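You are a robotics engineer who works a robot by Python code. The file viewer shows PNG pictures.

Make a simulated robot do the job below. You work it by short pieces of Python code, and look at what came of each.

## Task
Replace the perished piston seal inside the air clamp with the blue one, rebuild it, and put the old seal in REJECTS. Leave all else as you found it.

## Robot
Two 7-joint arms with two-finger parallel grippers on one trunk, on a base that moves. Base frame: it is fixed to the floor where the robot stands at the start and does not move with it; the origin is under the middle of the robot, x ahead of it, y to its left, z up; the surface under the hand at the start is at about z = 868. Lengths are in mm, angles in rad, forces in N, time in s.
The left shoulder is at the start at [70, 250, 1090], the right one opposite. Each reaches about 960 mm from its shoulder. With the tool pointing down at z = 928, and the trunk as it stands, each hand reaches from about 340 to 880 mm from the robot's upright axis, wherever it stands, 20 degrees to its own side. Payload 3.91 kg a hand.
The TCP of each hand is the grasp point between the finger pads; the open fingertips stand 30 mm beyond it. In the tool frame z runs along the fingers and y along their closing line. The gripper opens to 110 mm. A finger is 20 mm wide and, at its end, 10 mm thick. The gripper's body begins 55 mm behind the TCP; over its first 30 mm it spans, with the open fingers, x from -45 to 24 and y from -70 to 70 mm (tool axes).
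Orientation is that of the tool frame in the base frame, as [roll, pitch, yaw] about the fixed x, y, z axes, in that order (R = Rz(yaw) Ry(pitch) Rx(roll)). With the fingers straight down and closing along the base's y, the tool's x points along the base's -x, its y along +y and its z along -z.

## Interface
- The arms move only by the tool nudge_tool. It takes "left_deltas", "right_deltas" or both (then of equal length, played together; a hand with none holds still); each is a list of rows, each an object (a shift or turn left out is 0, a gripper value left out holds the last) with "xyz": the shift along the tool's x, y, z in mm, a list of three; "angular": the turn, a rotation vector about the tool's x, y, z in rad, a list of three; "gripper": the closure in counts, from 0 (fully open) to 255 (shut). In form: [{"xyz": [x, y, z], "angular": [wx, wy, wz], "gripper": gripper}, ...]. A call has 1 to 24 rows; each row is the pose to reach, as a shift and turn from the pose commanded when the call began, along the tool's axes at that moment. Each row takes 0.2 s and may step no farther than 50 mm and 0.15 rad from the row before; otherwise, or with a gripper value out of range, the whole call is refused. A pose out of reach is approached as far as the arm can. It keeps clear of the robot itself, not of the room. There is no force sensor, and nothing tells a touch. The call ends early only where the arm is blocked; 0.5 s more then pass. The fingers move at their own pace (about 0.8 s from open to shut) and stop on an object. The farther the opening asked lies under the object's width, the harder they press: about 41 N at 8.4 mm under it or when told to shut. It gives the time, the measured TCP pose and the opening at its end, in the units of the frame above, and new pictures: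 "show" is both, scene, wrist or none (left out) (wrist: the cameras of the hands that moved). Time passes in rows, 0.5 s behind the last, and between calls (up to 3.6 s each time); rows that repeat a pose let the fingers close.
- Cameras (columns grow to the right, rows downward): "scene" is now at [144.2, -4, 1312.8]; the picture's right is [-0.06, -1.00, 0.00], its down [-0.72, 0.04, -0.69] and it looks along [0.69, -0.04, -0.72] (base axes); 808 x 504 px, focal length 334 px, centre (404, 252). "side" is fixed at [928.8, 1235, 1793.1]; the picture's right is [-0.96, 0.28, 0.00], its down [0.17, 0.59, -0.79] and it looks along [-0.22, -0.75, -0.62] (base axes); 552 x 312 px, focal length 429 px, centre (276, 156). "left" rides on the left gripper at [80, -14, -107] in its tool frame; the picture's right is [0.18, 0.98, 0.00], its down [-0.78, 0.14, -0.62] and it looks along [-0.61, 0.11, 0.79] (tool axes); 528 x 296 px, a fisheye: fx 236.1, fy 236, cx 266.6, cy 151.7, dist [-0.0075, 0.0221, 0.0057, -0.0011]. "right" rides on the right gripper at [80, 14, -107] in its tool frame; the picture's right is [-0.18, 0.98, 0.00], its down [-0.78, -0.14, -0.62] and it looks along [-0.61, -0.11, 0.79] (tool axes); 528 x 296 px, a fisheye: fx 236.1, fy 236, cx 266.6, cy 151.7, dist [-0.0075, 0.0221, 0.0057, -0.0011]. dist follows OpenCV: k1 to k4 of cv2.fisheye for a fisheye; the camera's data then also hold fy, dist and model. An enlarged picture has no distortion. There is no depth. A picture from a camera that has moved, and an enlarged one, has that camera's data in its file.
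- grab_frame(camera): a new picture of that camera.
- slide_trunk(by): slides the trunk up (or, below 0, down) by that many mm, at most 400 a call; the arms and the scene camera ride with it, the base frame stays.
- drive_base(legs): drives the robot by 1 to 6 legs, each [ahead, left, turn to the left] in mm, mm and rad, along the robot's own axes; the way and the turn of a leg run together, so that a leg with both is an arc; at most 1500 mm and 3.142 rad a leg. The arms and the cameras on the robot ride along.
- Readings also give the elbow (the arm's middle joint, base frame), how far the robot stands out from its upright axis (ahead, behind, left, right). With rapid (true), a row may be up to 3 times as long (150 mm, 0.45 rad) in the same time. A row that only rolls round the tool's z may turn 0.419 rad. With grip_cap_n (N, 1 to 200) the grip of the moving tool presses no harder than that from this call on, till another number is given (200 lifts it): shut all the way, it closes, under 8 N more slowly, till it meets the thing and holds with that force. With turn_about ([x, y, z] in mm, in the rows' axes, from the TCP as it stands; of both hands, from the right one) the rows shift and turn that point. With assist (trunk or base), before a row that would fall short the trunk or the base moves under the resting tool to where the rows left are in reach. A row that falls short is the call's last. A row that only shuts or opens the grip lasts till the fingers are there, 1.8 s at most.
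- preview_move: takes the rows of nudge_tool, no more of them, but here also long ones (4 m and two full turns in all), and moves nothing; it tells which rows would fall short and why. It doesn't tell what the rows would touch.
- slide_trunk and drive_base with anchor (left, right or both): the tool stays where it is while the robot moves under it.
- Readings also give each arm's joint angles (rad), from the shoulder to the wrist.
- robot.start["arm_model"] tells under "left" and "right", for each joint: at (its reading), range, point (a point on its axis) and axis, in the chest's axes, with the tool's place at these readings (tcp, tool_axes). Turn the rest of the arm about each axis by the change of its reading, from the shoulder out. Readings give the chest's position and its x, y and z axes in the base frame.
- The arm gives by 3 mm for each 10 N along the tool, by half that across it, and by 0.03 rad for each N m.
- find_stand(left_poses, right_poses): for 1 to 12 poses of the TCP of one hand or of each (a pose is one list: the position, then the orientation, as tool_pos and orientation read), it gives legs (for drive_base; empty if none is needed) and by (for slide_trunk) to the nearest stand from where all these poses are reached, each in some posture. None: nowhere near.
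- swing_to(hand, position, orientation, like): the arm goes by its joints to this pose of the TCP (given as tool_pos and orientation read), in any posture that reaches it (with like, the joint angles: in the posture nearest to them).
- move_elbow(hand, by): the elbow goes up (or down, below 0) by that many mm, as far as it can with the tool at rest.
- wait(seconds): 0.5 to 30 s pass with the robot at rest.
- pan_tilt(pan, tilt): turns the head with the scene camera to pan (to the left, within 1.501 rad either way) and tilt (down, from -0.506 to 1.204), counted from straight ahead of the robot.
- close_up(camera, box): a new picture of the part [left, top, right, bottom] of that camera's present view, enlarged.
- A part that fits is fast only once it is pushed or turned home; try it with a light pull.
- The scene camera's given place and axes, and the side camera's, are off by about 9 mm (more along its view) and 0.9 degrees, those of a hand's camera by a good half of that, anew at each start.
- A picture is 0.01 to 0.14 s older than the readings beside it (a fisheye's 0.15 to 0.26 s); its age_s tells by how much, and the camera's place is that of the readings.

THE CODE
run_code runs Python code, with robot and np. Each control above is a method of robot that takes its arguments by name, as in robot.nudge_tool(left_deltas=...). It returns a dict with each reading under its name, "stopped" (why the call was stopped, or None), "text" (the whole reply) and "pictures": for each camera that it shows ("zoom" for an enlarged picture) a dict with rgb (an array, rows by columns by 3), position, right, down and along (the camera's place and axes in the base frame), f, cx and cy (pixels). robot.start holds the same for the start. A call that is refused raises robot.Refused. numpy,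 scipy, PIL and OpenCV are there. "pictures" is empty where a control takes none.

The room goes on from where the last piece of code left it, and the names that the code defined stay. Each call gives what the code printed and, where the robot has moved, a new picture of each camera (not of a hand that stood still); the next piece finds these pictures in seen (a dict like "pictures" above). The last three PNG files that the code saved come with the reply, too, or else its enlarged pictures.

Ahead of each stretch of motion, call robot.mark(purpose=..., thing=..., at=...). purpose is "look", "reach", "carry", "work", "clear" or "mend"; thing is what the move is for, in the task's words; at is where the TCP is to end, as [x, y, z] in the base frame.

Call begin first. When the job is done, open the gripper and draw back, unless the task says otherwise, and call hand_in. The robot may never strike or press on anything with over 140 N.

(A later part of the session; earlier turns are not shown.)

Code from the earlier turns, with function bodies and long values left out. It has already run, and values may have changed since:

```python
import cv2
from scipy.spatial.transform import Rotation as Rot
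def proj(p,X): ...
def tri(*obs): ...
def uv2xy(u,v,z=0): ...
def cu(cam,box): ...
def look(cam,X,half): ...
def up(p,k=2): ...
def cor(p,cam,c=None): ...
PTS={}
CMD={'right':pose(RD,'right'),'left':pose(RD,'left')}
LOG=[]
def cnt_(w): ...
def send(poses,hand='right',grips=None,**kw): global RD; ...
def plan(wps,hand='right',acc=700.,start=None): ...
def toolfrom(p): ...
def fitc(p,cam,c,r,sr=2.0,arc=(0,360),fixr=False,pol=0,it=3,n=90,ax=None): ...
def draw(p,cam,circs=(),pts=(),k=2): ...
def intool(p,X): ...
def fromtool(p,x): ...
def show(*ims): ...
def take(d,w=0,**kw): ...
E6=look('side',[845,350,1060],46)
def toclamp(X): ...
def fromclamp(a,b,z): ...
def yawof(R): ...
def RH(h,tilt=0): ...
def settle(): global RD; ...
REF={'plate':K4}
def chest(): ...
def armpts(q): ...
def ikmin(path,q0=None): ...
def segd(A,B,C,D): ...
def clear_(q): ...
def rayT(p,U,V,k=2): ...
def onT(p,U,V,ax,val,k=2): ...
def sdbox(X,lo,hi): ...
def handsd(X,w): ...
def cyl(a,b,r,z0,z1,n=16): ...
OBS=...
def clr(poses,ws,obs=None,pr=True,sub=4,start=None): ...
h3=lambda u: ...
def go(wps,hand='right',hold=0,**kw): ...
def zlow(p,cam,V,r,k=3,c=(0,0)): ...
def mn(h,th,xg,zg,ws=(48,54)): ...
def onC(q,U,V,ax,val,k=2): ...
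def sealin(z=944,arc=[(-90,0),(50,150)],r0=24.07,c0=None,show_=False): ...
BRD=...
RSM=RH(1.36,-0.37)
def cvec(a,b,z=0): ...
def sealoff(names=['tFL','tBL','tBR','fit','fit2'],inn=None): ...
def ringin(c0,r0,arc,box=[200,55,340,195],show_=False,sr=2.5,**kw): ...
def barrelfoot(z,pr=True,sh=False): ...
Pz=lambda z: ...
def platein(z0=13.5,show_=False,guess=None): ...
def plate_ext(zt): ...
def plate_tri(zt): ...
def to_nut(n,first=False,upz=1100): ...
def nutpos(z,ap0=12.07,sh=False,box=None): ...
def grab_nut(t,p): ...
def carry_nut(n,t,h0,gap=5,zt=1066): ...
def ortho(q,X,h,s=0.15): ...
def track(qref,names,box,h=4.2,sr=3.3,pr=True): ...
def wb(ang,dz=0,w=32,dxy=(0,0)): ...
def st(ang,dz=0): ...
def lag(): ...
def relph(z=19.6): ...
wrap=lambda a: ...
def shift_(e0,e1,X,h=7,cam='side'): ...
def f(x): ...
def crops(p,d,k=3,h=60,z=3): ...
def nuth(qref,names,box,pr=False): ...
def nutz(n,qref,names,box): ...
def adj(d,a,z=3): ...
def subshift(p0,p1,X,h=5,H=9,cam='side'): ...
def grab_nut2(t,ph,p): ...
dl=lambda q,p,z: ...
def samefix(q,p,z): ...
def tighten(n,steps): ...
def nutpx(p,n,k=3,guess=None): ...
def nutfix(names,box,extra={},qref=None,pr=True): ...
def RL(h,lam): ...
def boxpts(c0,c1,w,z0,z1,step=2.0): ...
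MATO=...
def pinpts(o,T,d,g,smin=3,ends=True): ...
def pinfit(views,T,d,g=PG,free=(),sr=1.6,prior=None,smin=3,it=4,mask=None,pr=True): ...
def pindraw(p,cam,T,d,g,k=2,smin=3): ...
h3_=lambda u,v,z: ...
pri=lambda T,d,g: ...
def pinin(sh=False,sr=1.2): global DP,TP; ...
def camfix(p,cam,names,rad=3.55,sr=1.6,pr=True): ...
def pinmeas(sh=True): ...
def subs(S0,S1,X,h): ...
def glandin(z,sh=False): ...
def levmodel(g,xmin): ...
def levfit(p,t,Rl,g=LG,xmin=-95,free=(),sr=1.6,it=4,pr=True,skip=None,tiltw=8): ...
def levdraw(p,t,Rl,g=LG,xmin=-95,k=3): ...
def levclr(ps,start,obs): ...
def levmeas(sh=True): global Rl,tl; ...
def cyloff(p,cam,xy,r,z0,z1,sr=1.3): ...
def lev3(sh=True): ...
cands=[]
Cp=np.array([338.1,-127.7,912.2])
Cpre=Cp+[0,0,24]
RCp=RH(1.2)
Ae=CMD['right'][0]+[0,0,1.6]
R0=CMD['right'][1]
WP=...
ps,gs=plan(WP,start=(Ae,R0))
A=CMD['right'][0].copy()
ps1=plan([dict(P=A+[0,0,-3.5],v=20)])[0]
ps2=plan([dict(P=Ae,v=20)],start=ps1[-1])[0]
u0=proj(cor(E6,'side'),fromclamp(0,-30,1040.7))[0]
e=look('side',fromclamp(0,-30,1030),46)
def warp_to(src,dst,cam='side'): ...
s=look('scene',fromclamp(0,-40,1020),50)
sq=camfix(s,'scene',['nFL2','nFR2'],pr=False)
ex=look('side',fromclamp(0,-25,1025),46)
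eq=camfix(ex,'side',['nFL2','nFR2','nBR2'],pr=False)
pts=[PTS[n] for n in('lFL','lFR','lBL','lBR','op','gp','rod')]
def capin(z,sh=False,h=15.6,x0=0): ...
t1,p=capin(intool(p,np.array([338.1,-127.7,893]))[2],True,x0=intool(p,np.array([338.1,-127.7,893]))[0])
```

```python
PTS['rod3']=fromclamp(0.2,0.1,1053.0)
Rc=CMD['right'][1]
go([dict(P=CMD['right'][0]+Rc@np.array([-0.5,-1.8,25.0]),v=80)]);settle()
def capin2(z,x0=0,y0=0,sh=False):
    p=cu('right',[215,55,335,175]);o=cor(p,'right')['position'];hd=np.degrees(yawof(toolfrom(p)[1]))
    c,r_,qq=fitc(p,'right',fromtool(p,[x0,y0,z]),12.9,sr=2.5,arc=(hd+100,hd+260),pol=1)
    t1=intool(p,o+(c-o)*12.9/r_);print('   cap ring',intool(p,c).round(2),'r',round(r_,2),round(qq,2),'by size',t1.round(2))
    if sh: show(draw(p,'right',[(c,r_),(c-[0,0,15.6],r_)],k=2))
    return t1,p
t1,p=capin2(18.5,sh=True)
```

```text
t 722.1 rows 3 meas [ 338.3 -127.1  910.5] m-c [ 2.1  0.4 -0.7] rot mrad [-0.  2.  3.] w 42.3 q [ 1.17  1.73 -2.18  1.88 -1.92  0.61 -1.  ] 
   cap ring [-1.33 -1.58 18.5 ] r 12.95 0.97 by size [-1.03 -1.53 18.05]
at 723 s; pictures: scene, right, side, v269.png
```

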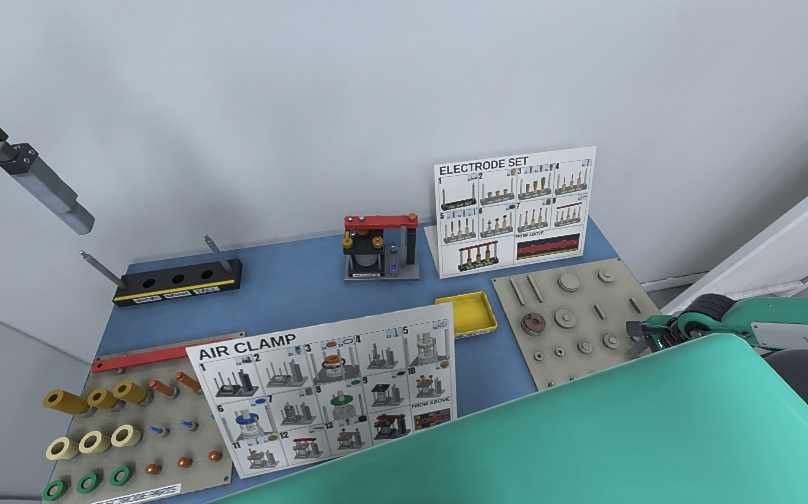

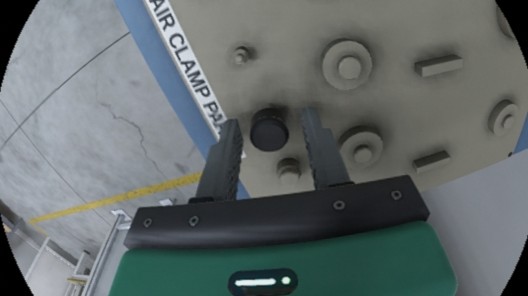

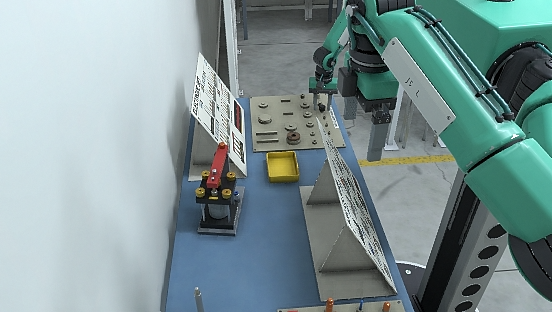

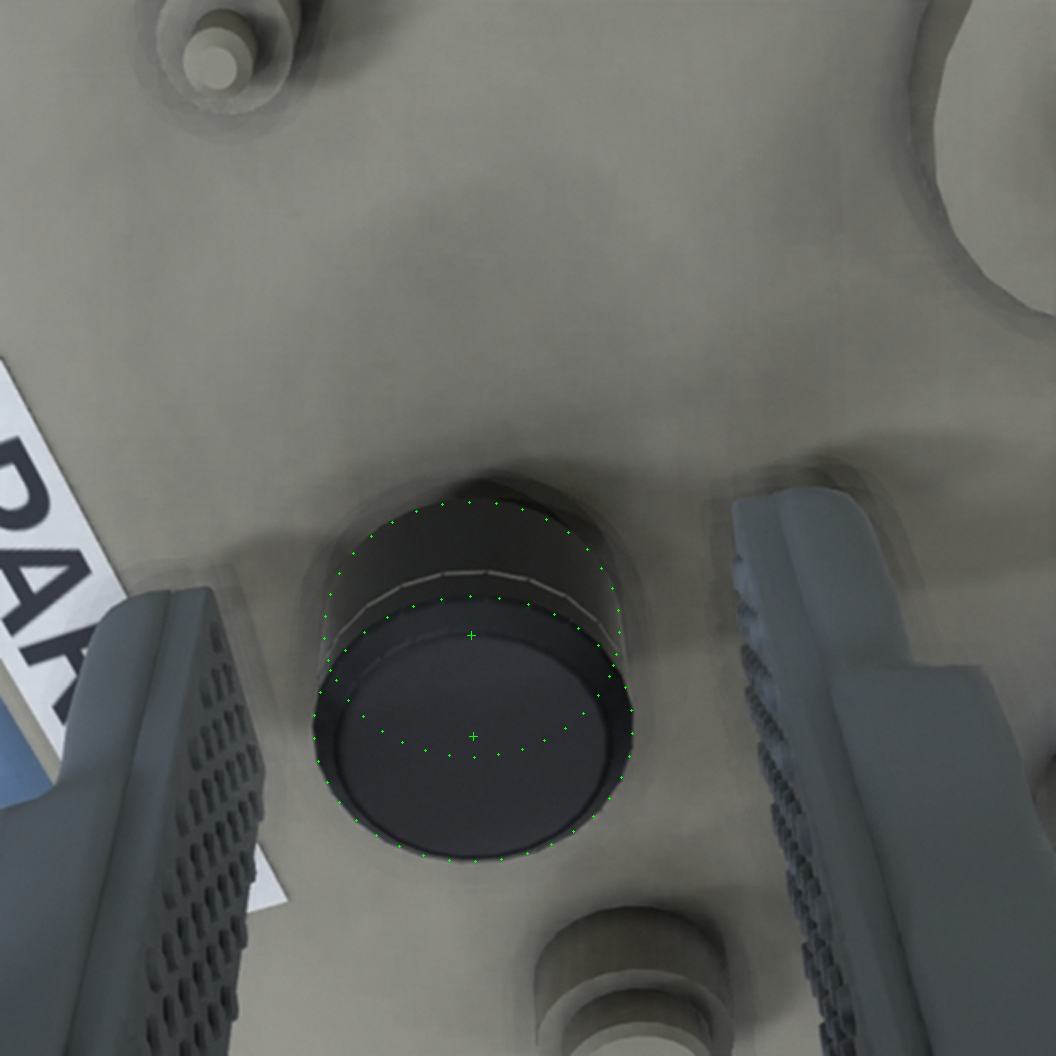

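```python
import inspect
robot.mark(purpose='reach',thing='black cap',at=[float(x) for x in CMD['right'][0]+CMD['right'][1]@[-0.5,-1.4,0]])
take(CMD['right'][1]@np.array([-0.5,-1.4,0]));settle()
t1,p=capin2(18.5,sh=True)
```

```text
t 723.2 rows 2 meas [ 336.8 -127.9  909.2] m-c [ 2.  -0.4 -2. ] rot mrad [1. 3. 3.] w 24.9 q [ 1.17  1.73 -2.18  1.88 -1.92  0.6  -1.  ] 
   cap ring [-1.2  -0.24 18.5 ] r 12.96 1.0 by size [-0.82 -0.18 17.94]
at 724 s; pictures: scene, right, side, v270.png
```

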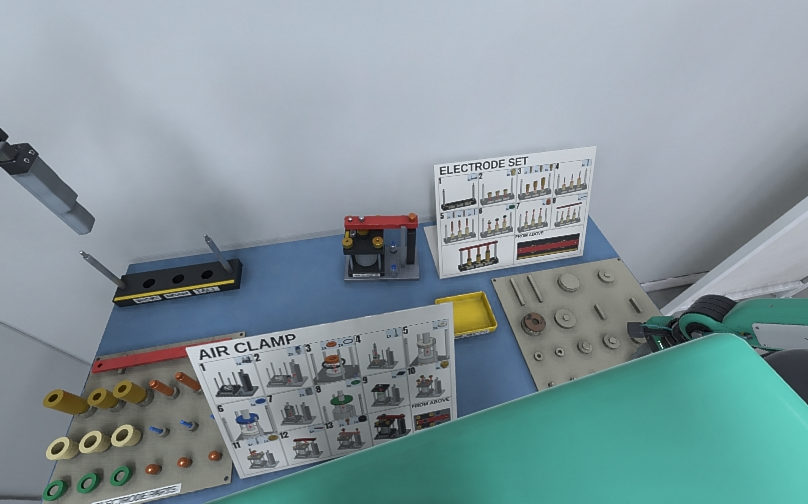

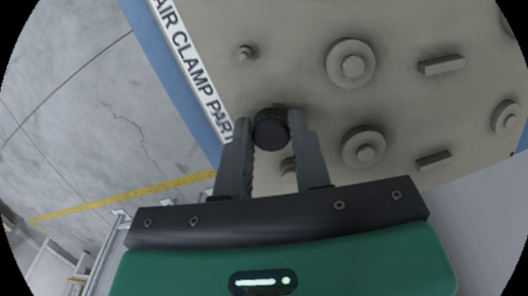

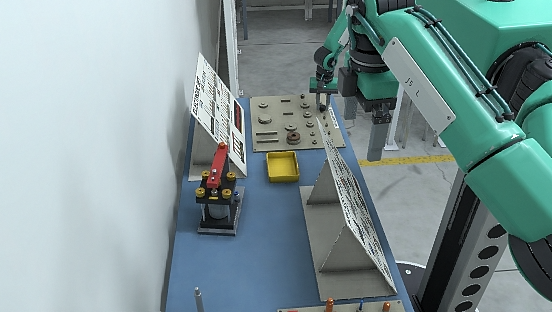

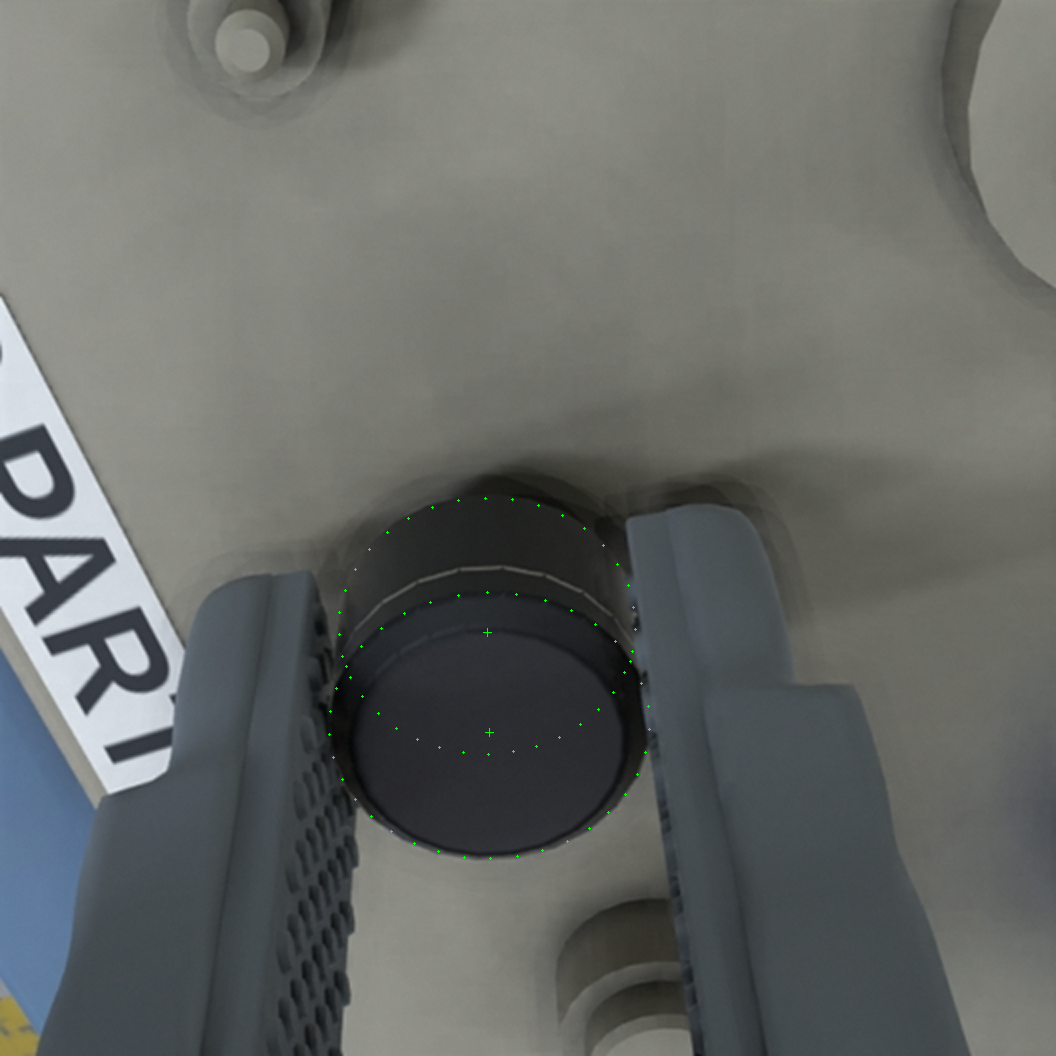

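```python
R=RH(1.2);capT=np.array([-1.0,-0.2,18.2])
Pt=np.r_[PTS['rod3'][:2],1053+6+33.8]-np.r_[(R@capT)[:2],0]
A=CMD['right'][0]
wps=[dict(P=A+[0,0,60],b=30,v=160),dict(P=np.array([660,150,1115.]),b=110),dict(P=np.r_[Pt[:2],1120],b=20),dict(P=Pt+[0,-1,0],v=110)]
ps,gs=plan(wps);print(len(ps),Pt)
clr(ps,25,{**OBS,**BRD},start=CMD['right'])
for P_,R_ in ps: print(P_.round(0),end=' ')
z=robot.close_up(camera='scene',box=[290,400,420,480])
```

```text
19 [ 840.59  337.21 1092.8 ]
{'rod': (11.4, 'tip', 18), 'fork': (50.8, 'tip', 14), 'tFL': (55.6, 'tip', 18), 'tBL': (55.5, 'tip', 18), 'tFR': (55.8, 'tip', 18), 'tBR': (55.5, 'tip', 18), 'plate': (73.8, 'tip', 18), 'gpin': (20.9, 'tip', 18), 'lever': (22.1, 'tip', 18), 'elb': (88.6, 'body', 14), 'airb': (118.5, 'body', 11), 'wall': (83.9, 'body', 18), 'airs': (149.6, 'wrist', 12)}
[ 335. -127.  925.] [ 336. -126.  956.] [ 359. -107.  982.] [392. -78. 997.] [ 425.  -50. 1011.] [ 459.  -22. 1026.] [ 492.    6. 1041.] [ 525.   35. 1055.] [ 558.   63. 1070.] [ 591.   91. 1084.] [ 624.  121. 1097.] [ 658.  151. 1106.] [ 690.  183. 1113.] [ 723.  215. 1116.] [ 755.  248. 1118.] [ 787.  281. 1119.] [ 819.  314. 1119.] [ 840.  336. 1106.] [ 841.  336. 1093.]
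at 724 s; pictures: 1617_zoom.png
```

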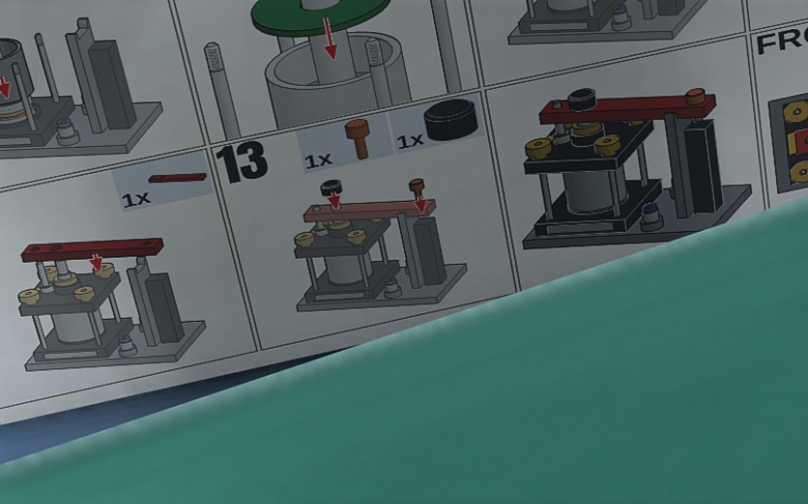

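```python
robot.mark(purpose='carry',thing='black cap',at=[840.6,337.2,1075.0])
go(wps);settle()
t1,p=capin2(18.2,sh=True)
q,P,Rt,p=nutfix(['nFL2','nBL2','nBR2','nFR2'],[170,0,370,200])
print(P.round(2),(Rot.from_matrix(Rt@R.T).as_rotvec()*1000).round(1),'cap bottom',(P+Rt@(t1*[1,1,0]+[0,0,33.8])).round(2))
```

```text
t 728.7 rows 19 meas [ 841.7  336.5 1091. ] m-c [ 1.1  0.3 -1.8] rot mrad [-0.  2.  3.] w 24.9 q [ 1.44  0.37 -1.67  1.32 -1.65  1.4  -0.34] 
   cap ring [-0.57 -0.22 18.2 ] r 13.09 0.88 by size [ 0.67 -0.04 16.35]
true [ 841.85  336.56 1092.05] [   1.81    0.94 1092.05] true-cmd [ 1.25  0.35 -0.75] rot [1.2 0.9 7. ] rms 0.46
{'nFL2': [-0.6, -0.3], 'nBL2': [-0.1, 0.3], 'nFR2': [0.9, -0.0]}
[ 841.85  336.56 1092.05] [1.2 0.9 7. ] cap bottom [ 842.02  337.24 1058.25]
at 729 s; pictures: scene, right, side, v271.png
```

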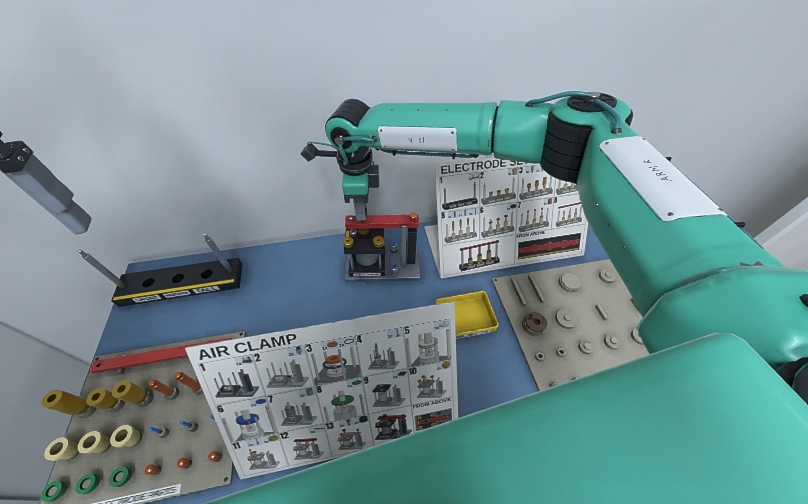

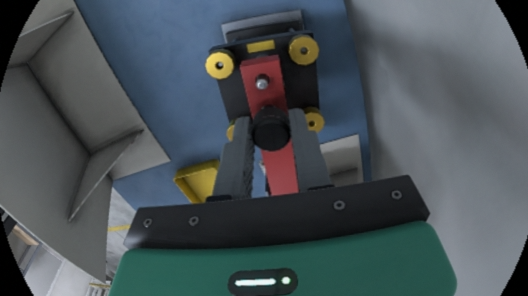

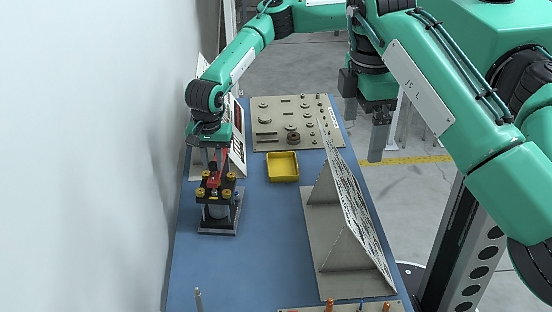

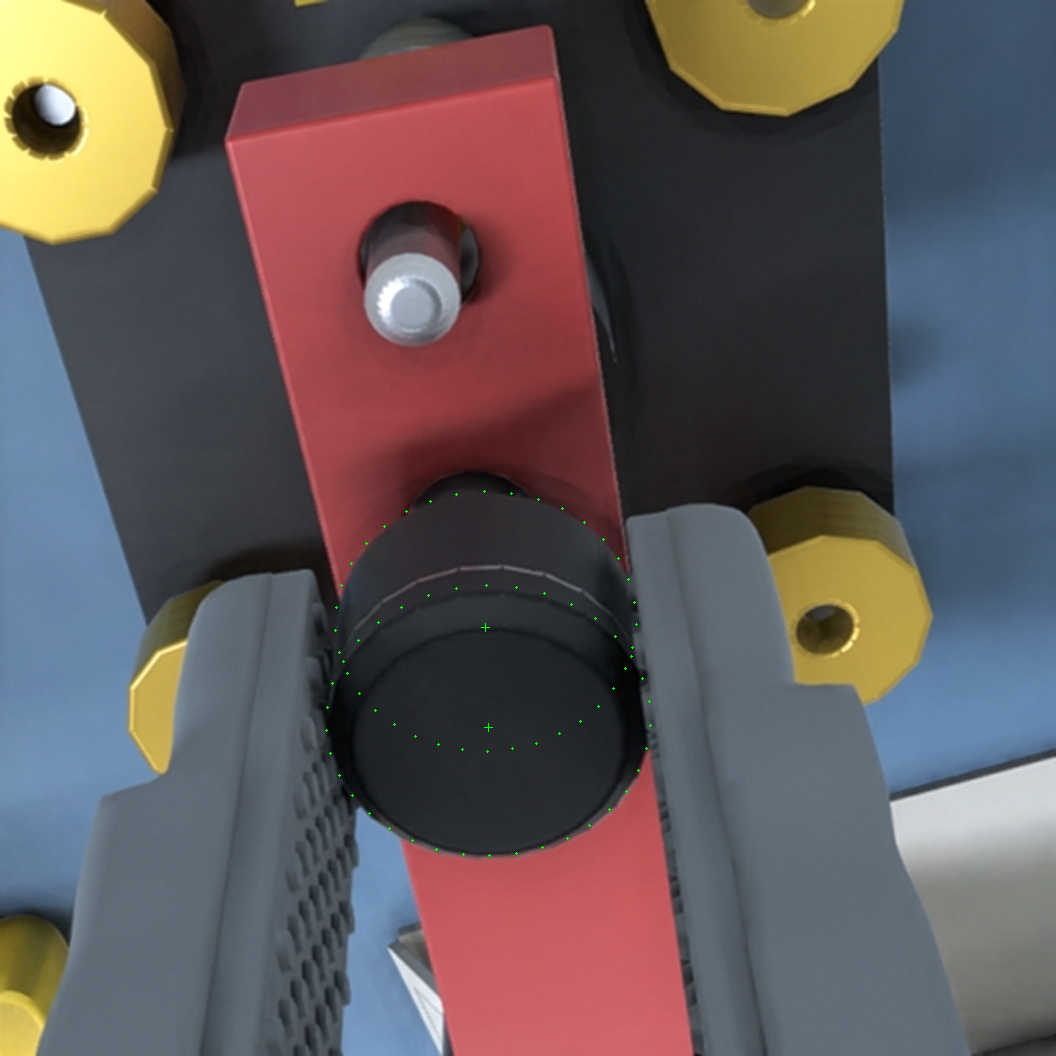

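```python
cb=P+Rt@np.array([-1.0,-0.2,33.8]);print('cap bottom',cb.round(2),'rod',PTS['rod3'])
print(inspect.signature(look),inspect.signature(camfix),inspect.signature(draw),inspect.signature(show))
ps_=look('side',np.array([840,336,1030.]),40)
pc_=look('scene',np.array([840,336,1030.]),30)
```

```text
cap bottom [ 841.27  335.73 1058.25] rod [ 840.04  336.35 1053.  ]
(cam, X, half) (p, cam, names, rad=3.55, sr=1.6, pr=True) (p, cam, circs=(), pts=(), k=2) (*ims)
at 729 s; pictures: 1625_zoom.png, 1627_zoom.png
```

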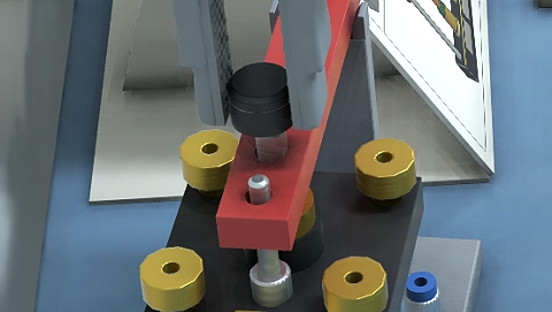

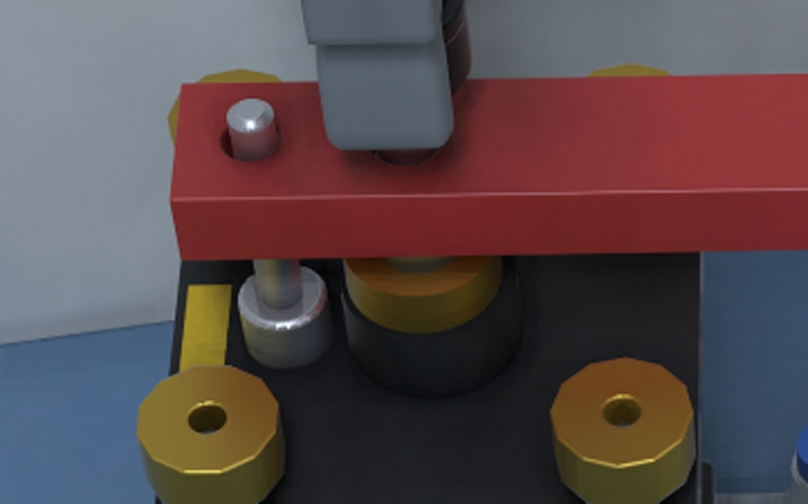

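```python
qs=camfix(ps_,'side',['nFL2','nBL2','nFR2','nBR2'])
qs=qs[0] if isinstance(qs,tuple) else qs
print('rod',cyloff(qs,'side',PTS['rod3'][:2],6.0,1043,1046))
print('cap',cyloff(qs,'side',cb[:2],12.9,1066,1072,sr=2.0))
show(draw(qs,'side',[(np.r_[PTS['rod3'][:2],1041.2],6.0),(cb,12.9),(cb+[0,0,15.6],12.9)],k=2))
PC0=p
```

```text
nFL2 [-0.01 -0.    0.  ] 3.18 0.77
    nBL2 [0.03 0.06 0.  ] 3.2 0.78
    nFR2 [0.01 0.06 0.  ] 3.23 0.74
    nBR2 [-0.02  0.    0.  ] 3.19 0.78
   rms px 0.05 [ 0.41 -0.4   1.42 -0.11 -0.57 -1.3 ]
rod (array([ 1. , -0.1]), np.float64(-0.029999999999998916), np.float64(6.01))
cap (array([ 1. , -0.1]), np.float64(1.1100000000000028), np.float64(12.03))
at 729 s; pictures: v272.png
```

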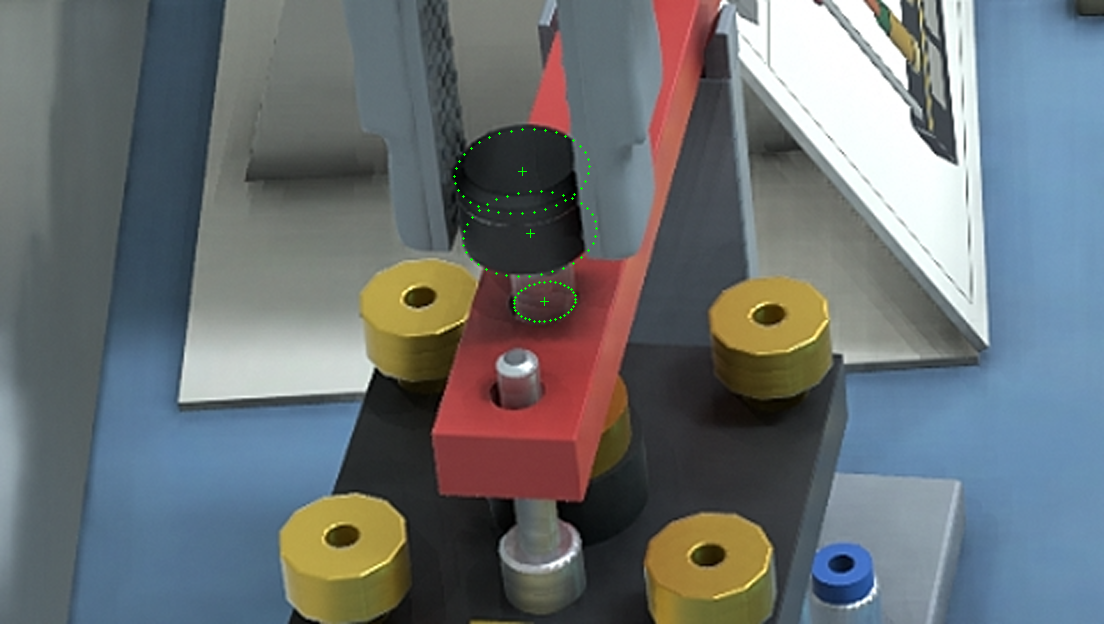

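```python
def capfix(sh=False):
    q,P,Rt,p=nutfix(['nFL2','nBL2','nBR2','nFR2'],[170,0,370,200])
    cb=P+Rt@np.array([-1.0,-0.2,33.8]);print('cap bottom',cb.round(2),'off rod',(cb-PTS['rod3']).round(2))
    return cb,p,q
go([dict(P=CMD['right'][0]+[-1.35,0.55,-3],v=25)]);settle()
cb,p,q=capfix()
```

```text
t 729.8 rows 2 meas [ 839.8  339.1 1088.4] m-c [ 0.6  2.3 -1.4] rot mrad [0. 4. 3.] w 24.9 q [ 1.44  0.37 -1.67  1.33 -1.66  1.4  -0.34] 
true [ 840.26  338.01 1090.03] [  -0.2     1.73 1090.03] true-cmd [1.02 1.26 0.23] rot [0.7 2.6 3.1] rms 0.24
{'nFL2': [0.2, -0.0], 'nBL2': [0.1, -0.3], 'nBR2': [-0.3, 0.4]}
cap bottom [ 839.62  337.17 1056.23] off rod [-0.42  0.83  3.23]
at 730 s; pictures: scene, side, 1631_zoom.png
```

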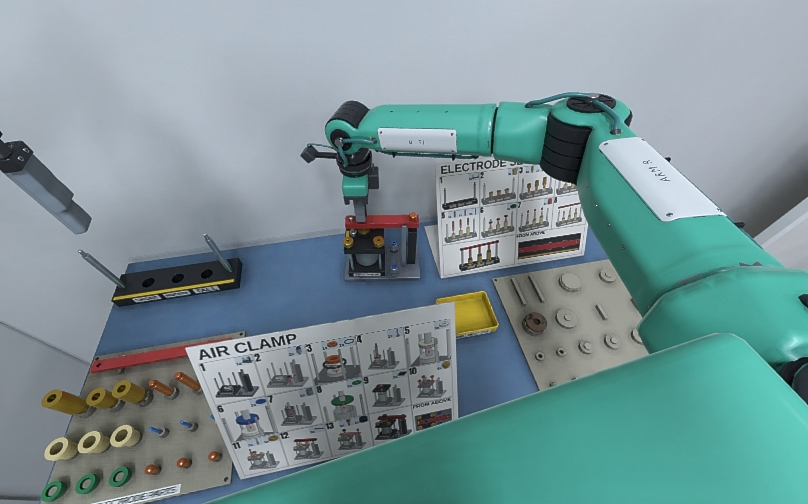

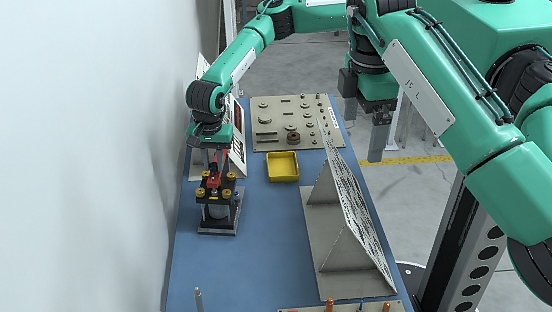

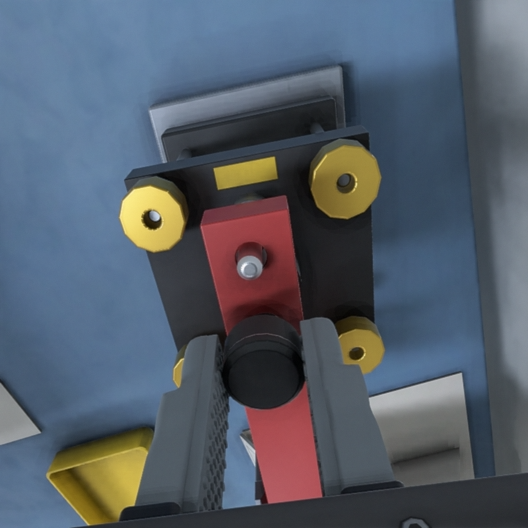

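```python
P0=CMD['right'][0]
go([dict(P=P0+[0.35,-0.7,-2],v=25,b=1),dict(P=P0+[0.35,-0.7,-10],v=20)]);settle()
cb,p,q=capfix();t1,p=capin2(18.2,sh=True)
```

```text
t 731.5 rows 4 meas [ 840.1  338.5 1079.4] m-c [ 0.5  2.4 -0.4] rot mrad [-0.  2.  3.] w 24.9 q [ 1.43  0.36 -1.68  1.32 -1.66  1.38 -0.34] 
true [ 840.32  337.18 1079.73] [   0.16    0.97 1079.73] true-cmd [ 0.73  1.12 -0.07] rot [1.1 3.1 3.1] rms 0.07
{'nFL2': [0.0, 0.1], 'nBL2': [-0.0, -0.1]}
cap bottom [ 839.67  336.35 1045.93] off rod [-0.37  0.   -7.07]
   cap ring [-0.51 -0.24 18.2 ] r 13.11 0.85 by size [ 0.83 -0.04 16.18]
at 732 s; pictures: scene, right, side, v273.png
```

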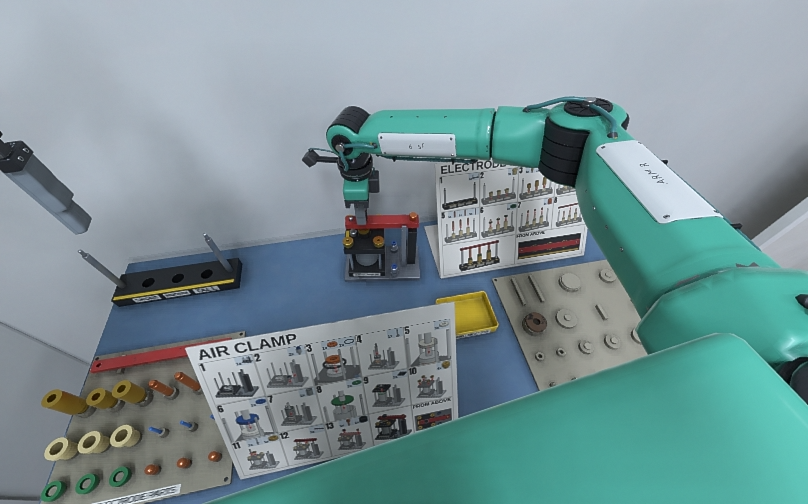

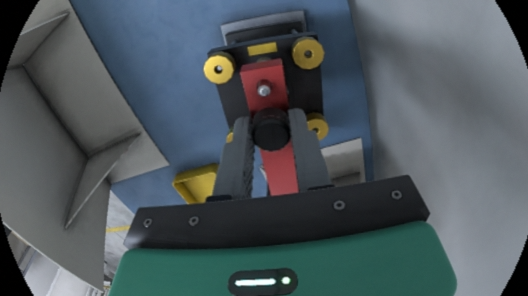

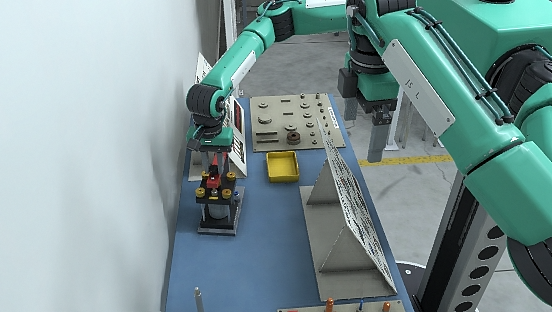

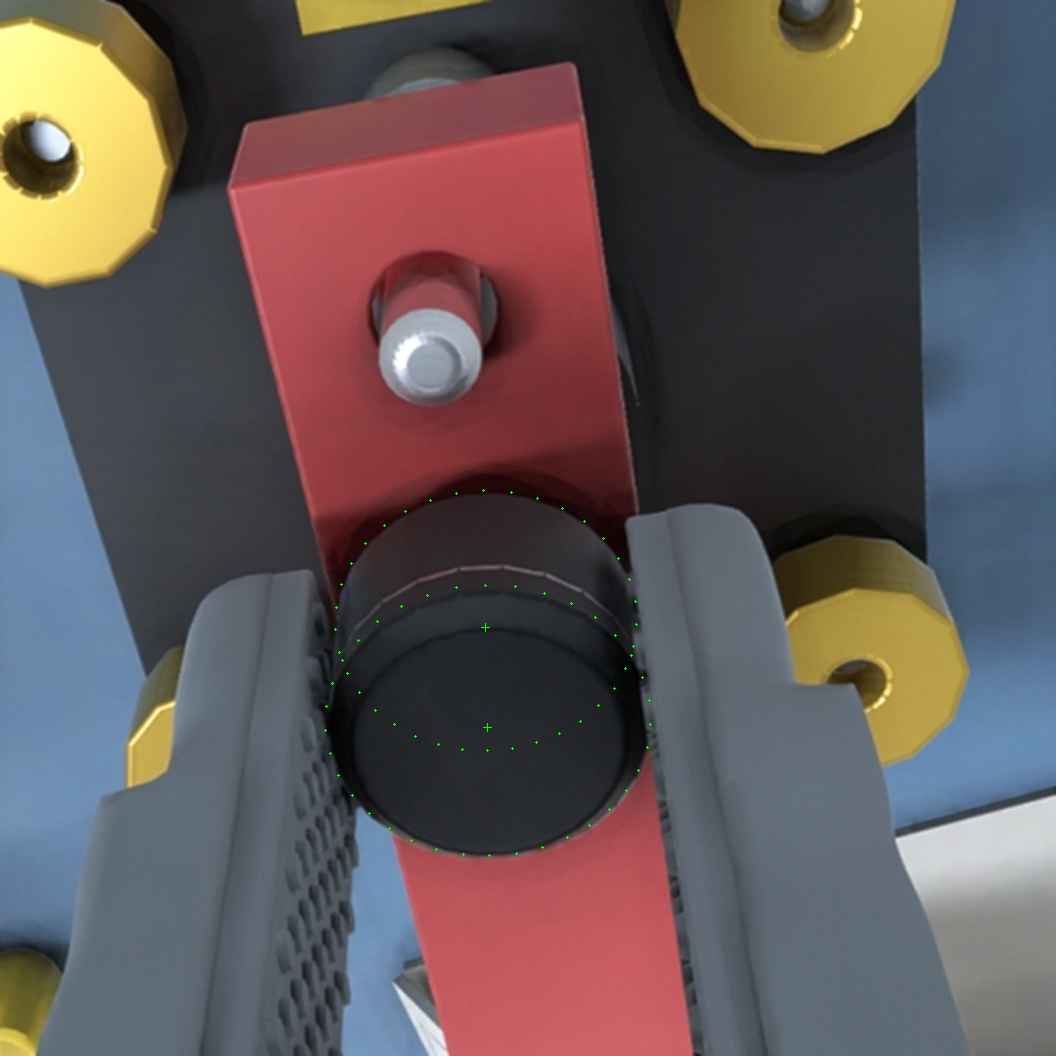

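```python
robot.mark(purpose='work',thing='black cap',at=[840.3,337.2,1075.0])
PZ=CMD['right'][0].copy()
go([dict(P=PZ+[0.1,0,-4.8-10.5],v=20)]);settle()
cb,p,q=capfix();t1,p=capin2(18.2,sh=True)
```

```text
t 733.2 rows 5 meas [ 839.2  336.7 1073.1] m-c [-0.5  0.6  8.6] rot mrad [-0. -3.  2.] w 24.9 q [ 1.42  0.36 -1.68  1.31 -1.67  1.37 -0.35] 
true [ 839.97  336.89 1074.91] [  -0.06    0.58 1074.91] true-cmd [ 0.28  0.83 10.41] rot [-1.2 -0.6  3.3] rms 0.06
{'nFL2': [-0.0, 0.1], 'nBL2': [0.0, -0.1]}
cap bottom [ 839.45  335.98 1041.11] off rod [ -0.6   -0.36 -11.89]
   cap ring [-0.53 -0.22 18.2 ] r 13.05 0.74 by size [ 0.44 -0.08 16.75]
at 734 s; pictures: scene, right, side, v274.png
```

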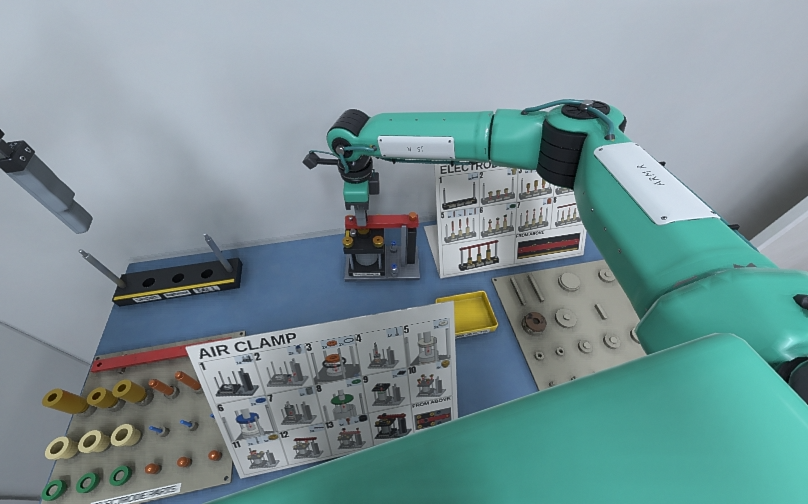

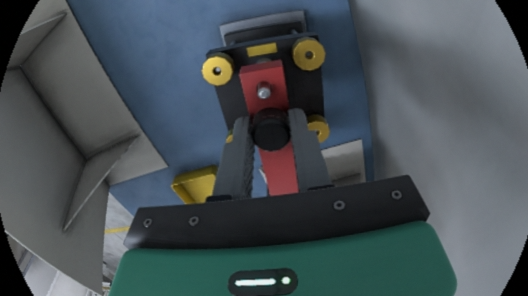

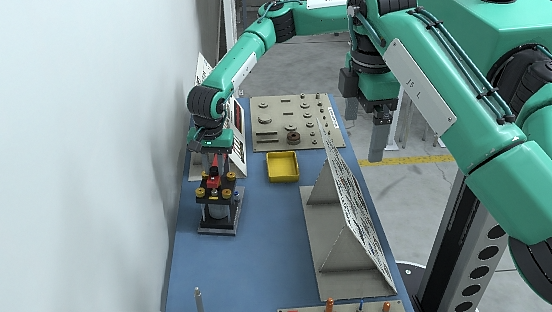

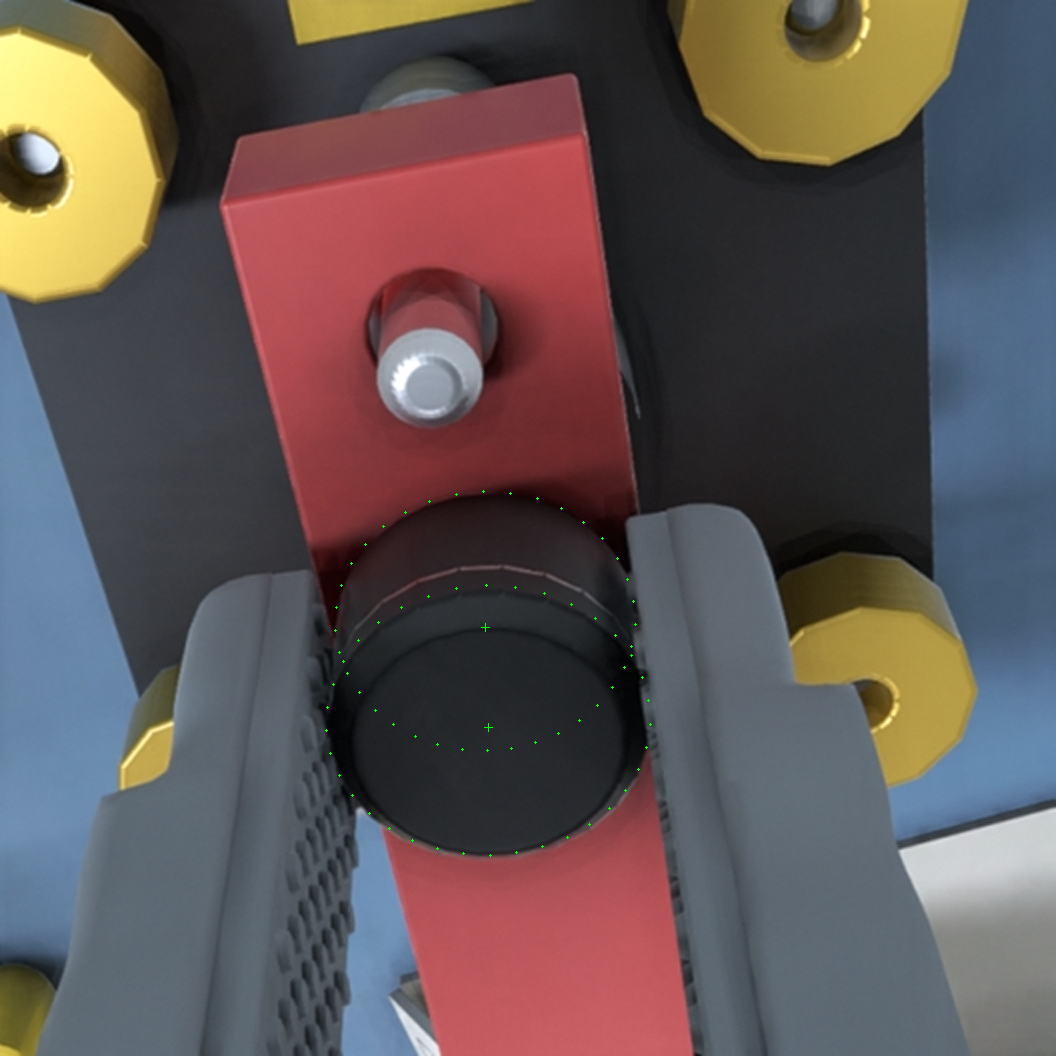

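```python
PP=p;PQ=q;SP=look('side',np.array([840,336,1030.]),40)
go([dict(P=np.r_[CMD['right'][0][:2],1077.2],v=30)]);settle()
cb,p,q=capfix()
S2=look('side',np.array([840,336,1030.]),40)
```

```text
t 734.5 rows 3 meas [ 839.4  336.8 1073.2] m-c [-0.3  0.7 -4. ] rot mrad [-1.  3.  1.] w 24.9 q [ 1.42  0.36 -1.68  1.32 -1.67  1.38 -0.34] 
true [ 840.12  337.02 1075.25] [   0.02    0.76 1075.25] true-cmd [ 0.42  0.97 -1.95] rot [-2.4  2.6  3.3] rms 0.17
{'nFL2': [0.2, -0.0], 'nBL2': [-0.0, -0.2], 'nBR2': [-0.2, 0.3]}
cap bottom [ 839.48  336.08 1041.45] off rod [ -0.56  -0.27 -11.55]
at 735 s; pictures: scene, side, 1646_zoom.png, 1650_zoom.png, 1652_zoom.png
```

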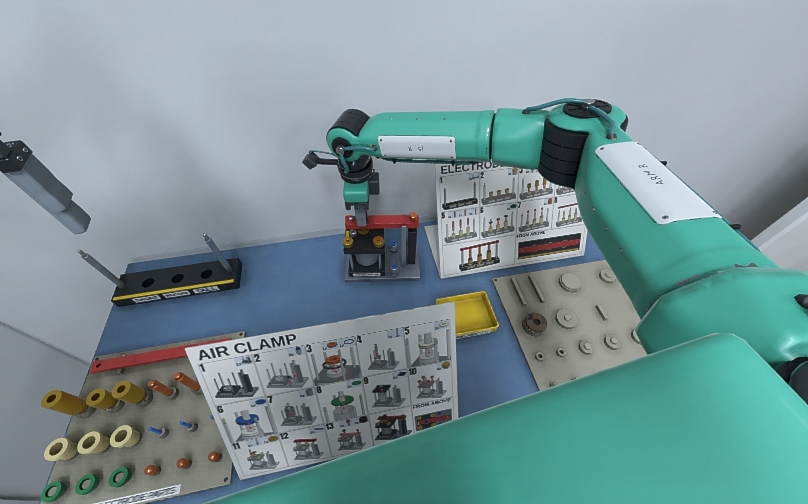

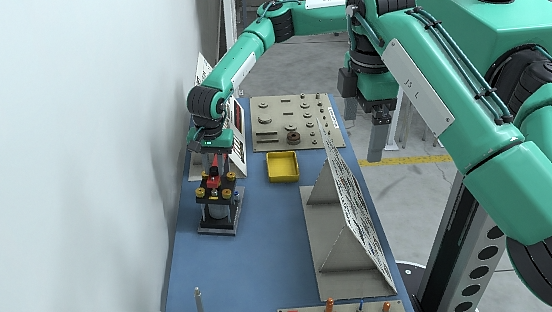

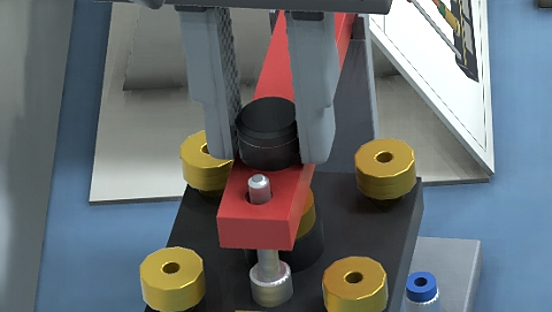

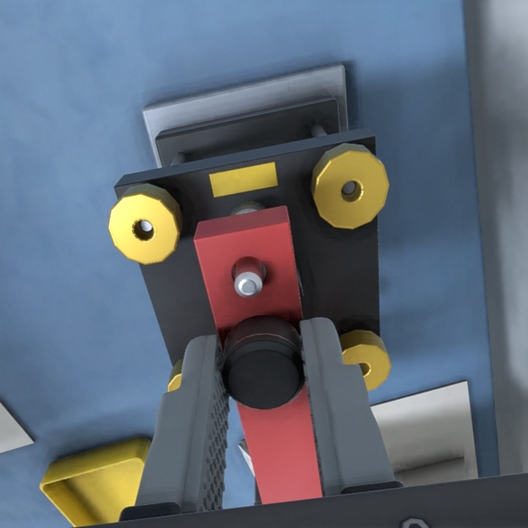

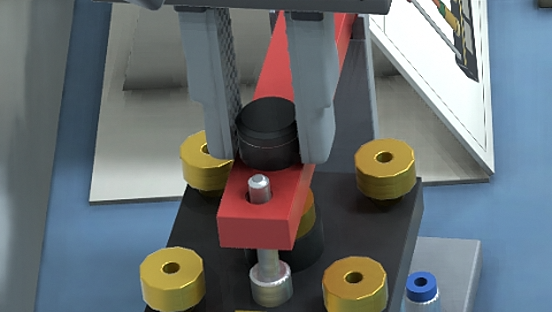

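```python
def cf(p):
    r=camfix(p,'side',['nFL2','nBL2','nFR2','nBR2'],pr=False);return r[0] if isinstance(r,tuple) else r
qa,qb=cf(SP),cf(S2)
for n,X in dict(cap=np.r_[840,345,1053.],leverend=fromclamp(0,40,1035),gp=PTS['gp'],nut=PTS['nFL2']).items():
    print(n,subshift(qa,qb,np.array(X,float)))
print(RSM.round(3),yawof(RSM))
print([ (i,np.round(l[1][0],1),l[3]) for i,l in enumerate(LOG) if l[0]=='right' and np.linalg.norm(l[1][0][:2]-[506,14])<40])
```

```text
cap (np.float32(-0.14), np.float64(0.07), 0.98)
leverend (np.float32(0.96), np.float64(-0.49), 0.28)
gp (np.float32(0.13), np.float64(0.0), 0.99)
nut (np.float32(0.18), np.float64(0.01), 0.97)
[[ 0.2   0.98  0.08]
 [ 0.91 -0.21  0.35]
 [ 0.36  0.   -0.93]] 1.3600000000000003
[(68, array([505.9,  14.9, 917.6]), 45.9), (69, array([506.4,  14.1, 911. ]), 62.1)]
at 735 s; pictures: none, as the robot has not moved
```

```python
a=look('side',np.array([560,100,880.]),75)
b=look('scene',np.array([560,100,880.]),90)
print(uv2xy(548,285.5), np.round(uv2xy(500,226),1), np.round(uv2xy(596,345),1))
```

```text
[595.15 166.18   0.  ] [535.9 117.9   0. ] [654.4 214.5   0. ]
at 735 s; pictures: 1655_zoom.png, 1657_zoom.png
```

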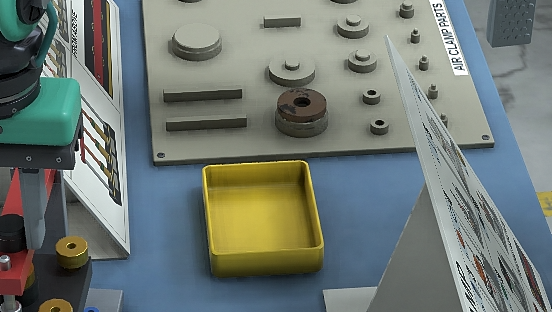

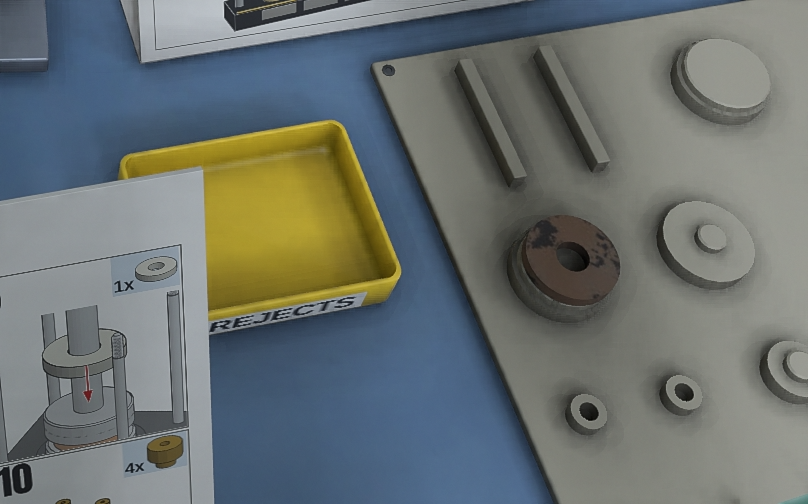

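```python
TR=np.r_[uv2xy(550,283)[:2],895.]
SE=np.array([509.7,28,916.5])
for h in [1.2,0.9,0.7,0.5,0.3,0.0]:
    print(h,'tray',{k:v[:2] for k,v in clr([(TR,RH(h))],58,{**BRD,'tray':MATO['tray']},pr=False).items()},'seal',{k:v[:2] for k,v in clr([(SE,RH(h))],64,{**BRD},pr=False).items()})
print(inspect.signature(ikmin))
```

```text
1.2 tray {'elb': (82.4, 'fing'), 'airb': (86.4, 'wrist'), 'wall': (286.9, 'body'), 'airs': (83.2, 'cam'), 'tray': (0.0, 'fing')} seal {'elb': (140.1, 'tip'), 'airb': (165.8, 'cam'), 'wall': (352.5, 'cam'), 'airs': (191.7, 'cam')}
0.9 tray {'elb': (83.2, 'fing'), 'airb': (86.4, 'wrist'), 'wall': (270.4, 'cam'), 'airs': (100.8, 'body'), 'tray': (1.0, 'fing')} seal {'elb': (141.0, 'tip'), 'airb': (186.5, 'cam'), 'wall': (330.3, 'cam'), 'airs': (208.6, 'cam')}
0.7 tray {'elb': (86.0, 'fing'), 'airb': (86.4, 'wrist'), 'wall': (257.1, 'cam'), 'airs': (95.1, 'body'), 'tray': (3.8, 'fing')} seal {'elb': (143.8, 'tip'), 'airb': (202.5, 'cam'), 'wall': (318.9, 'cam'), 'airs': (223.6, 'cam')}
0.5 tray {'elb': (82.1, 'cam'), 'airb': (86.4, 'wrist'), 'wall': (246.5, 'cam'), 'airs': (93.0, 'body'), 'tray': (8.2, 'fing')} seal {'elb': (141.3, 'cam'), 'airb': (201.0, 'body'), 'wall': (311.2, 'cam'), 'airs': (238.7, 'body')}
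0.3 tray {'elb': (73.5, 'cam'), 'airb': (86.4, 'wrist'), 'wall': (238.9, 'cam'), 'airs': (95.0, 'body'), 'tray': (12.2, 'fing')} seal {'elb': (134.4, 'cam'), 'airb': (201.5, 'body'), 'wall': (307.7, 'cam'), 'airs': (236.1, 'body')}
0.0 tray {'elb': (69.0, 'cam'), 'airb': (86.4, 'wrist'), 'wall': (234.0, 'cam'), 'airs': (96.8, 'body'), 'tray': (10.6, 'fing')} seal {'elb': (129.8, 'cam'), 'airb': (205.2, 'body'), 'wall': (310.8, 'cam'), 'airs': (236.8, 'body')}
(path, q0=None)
at 735 s; pictures: none, as the robot has not moved
```

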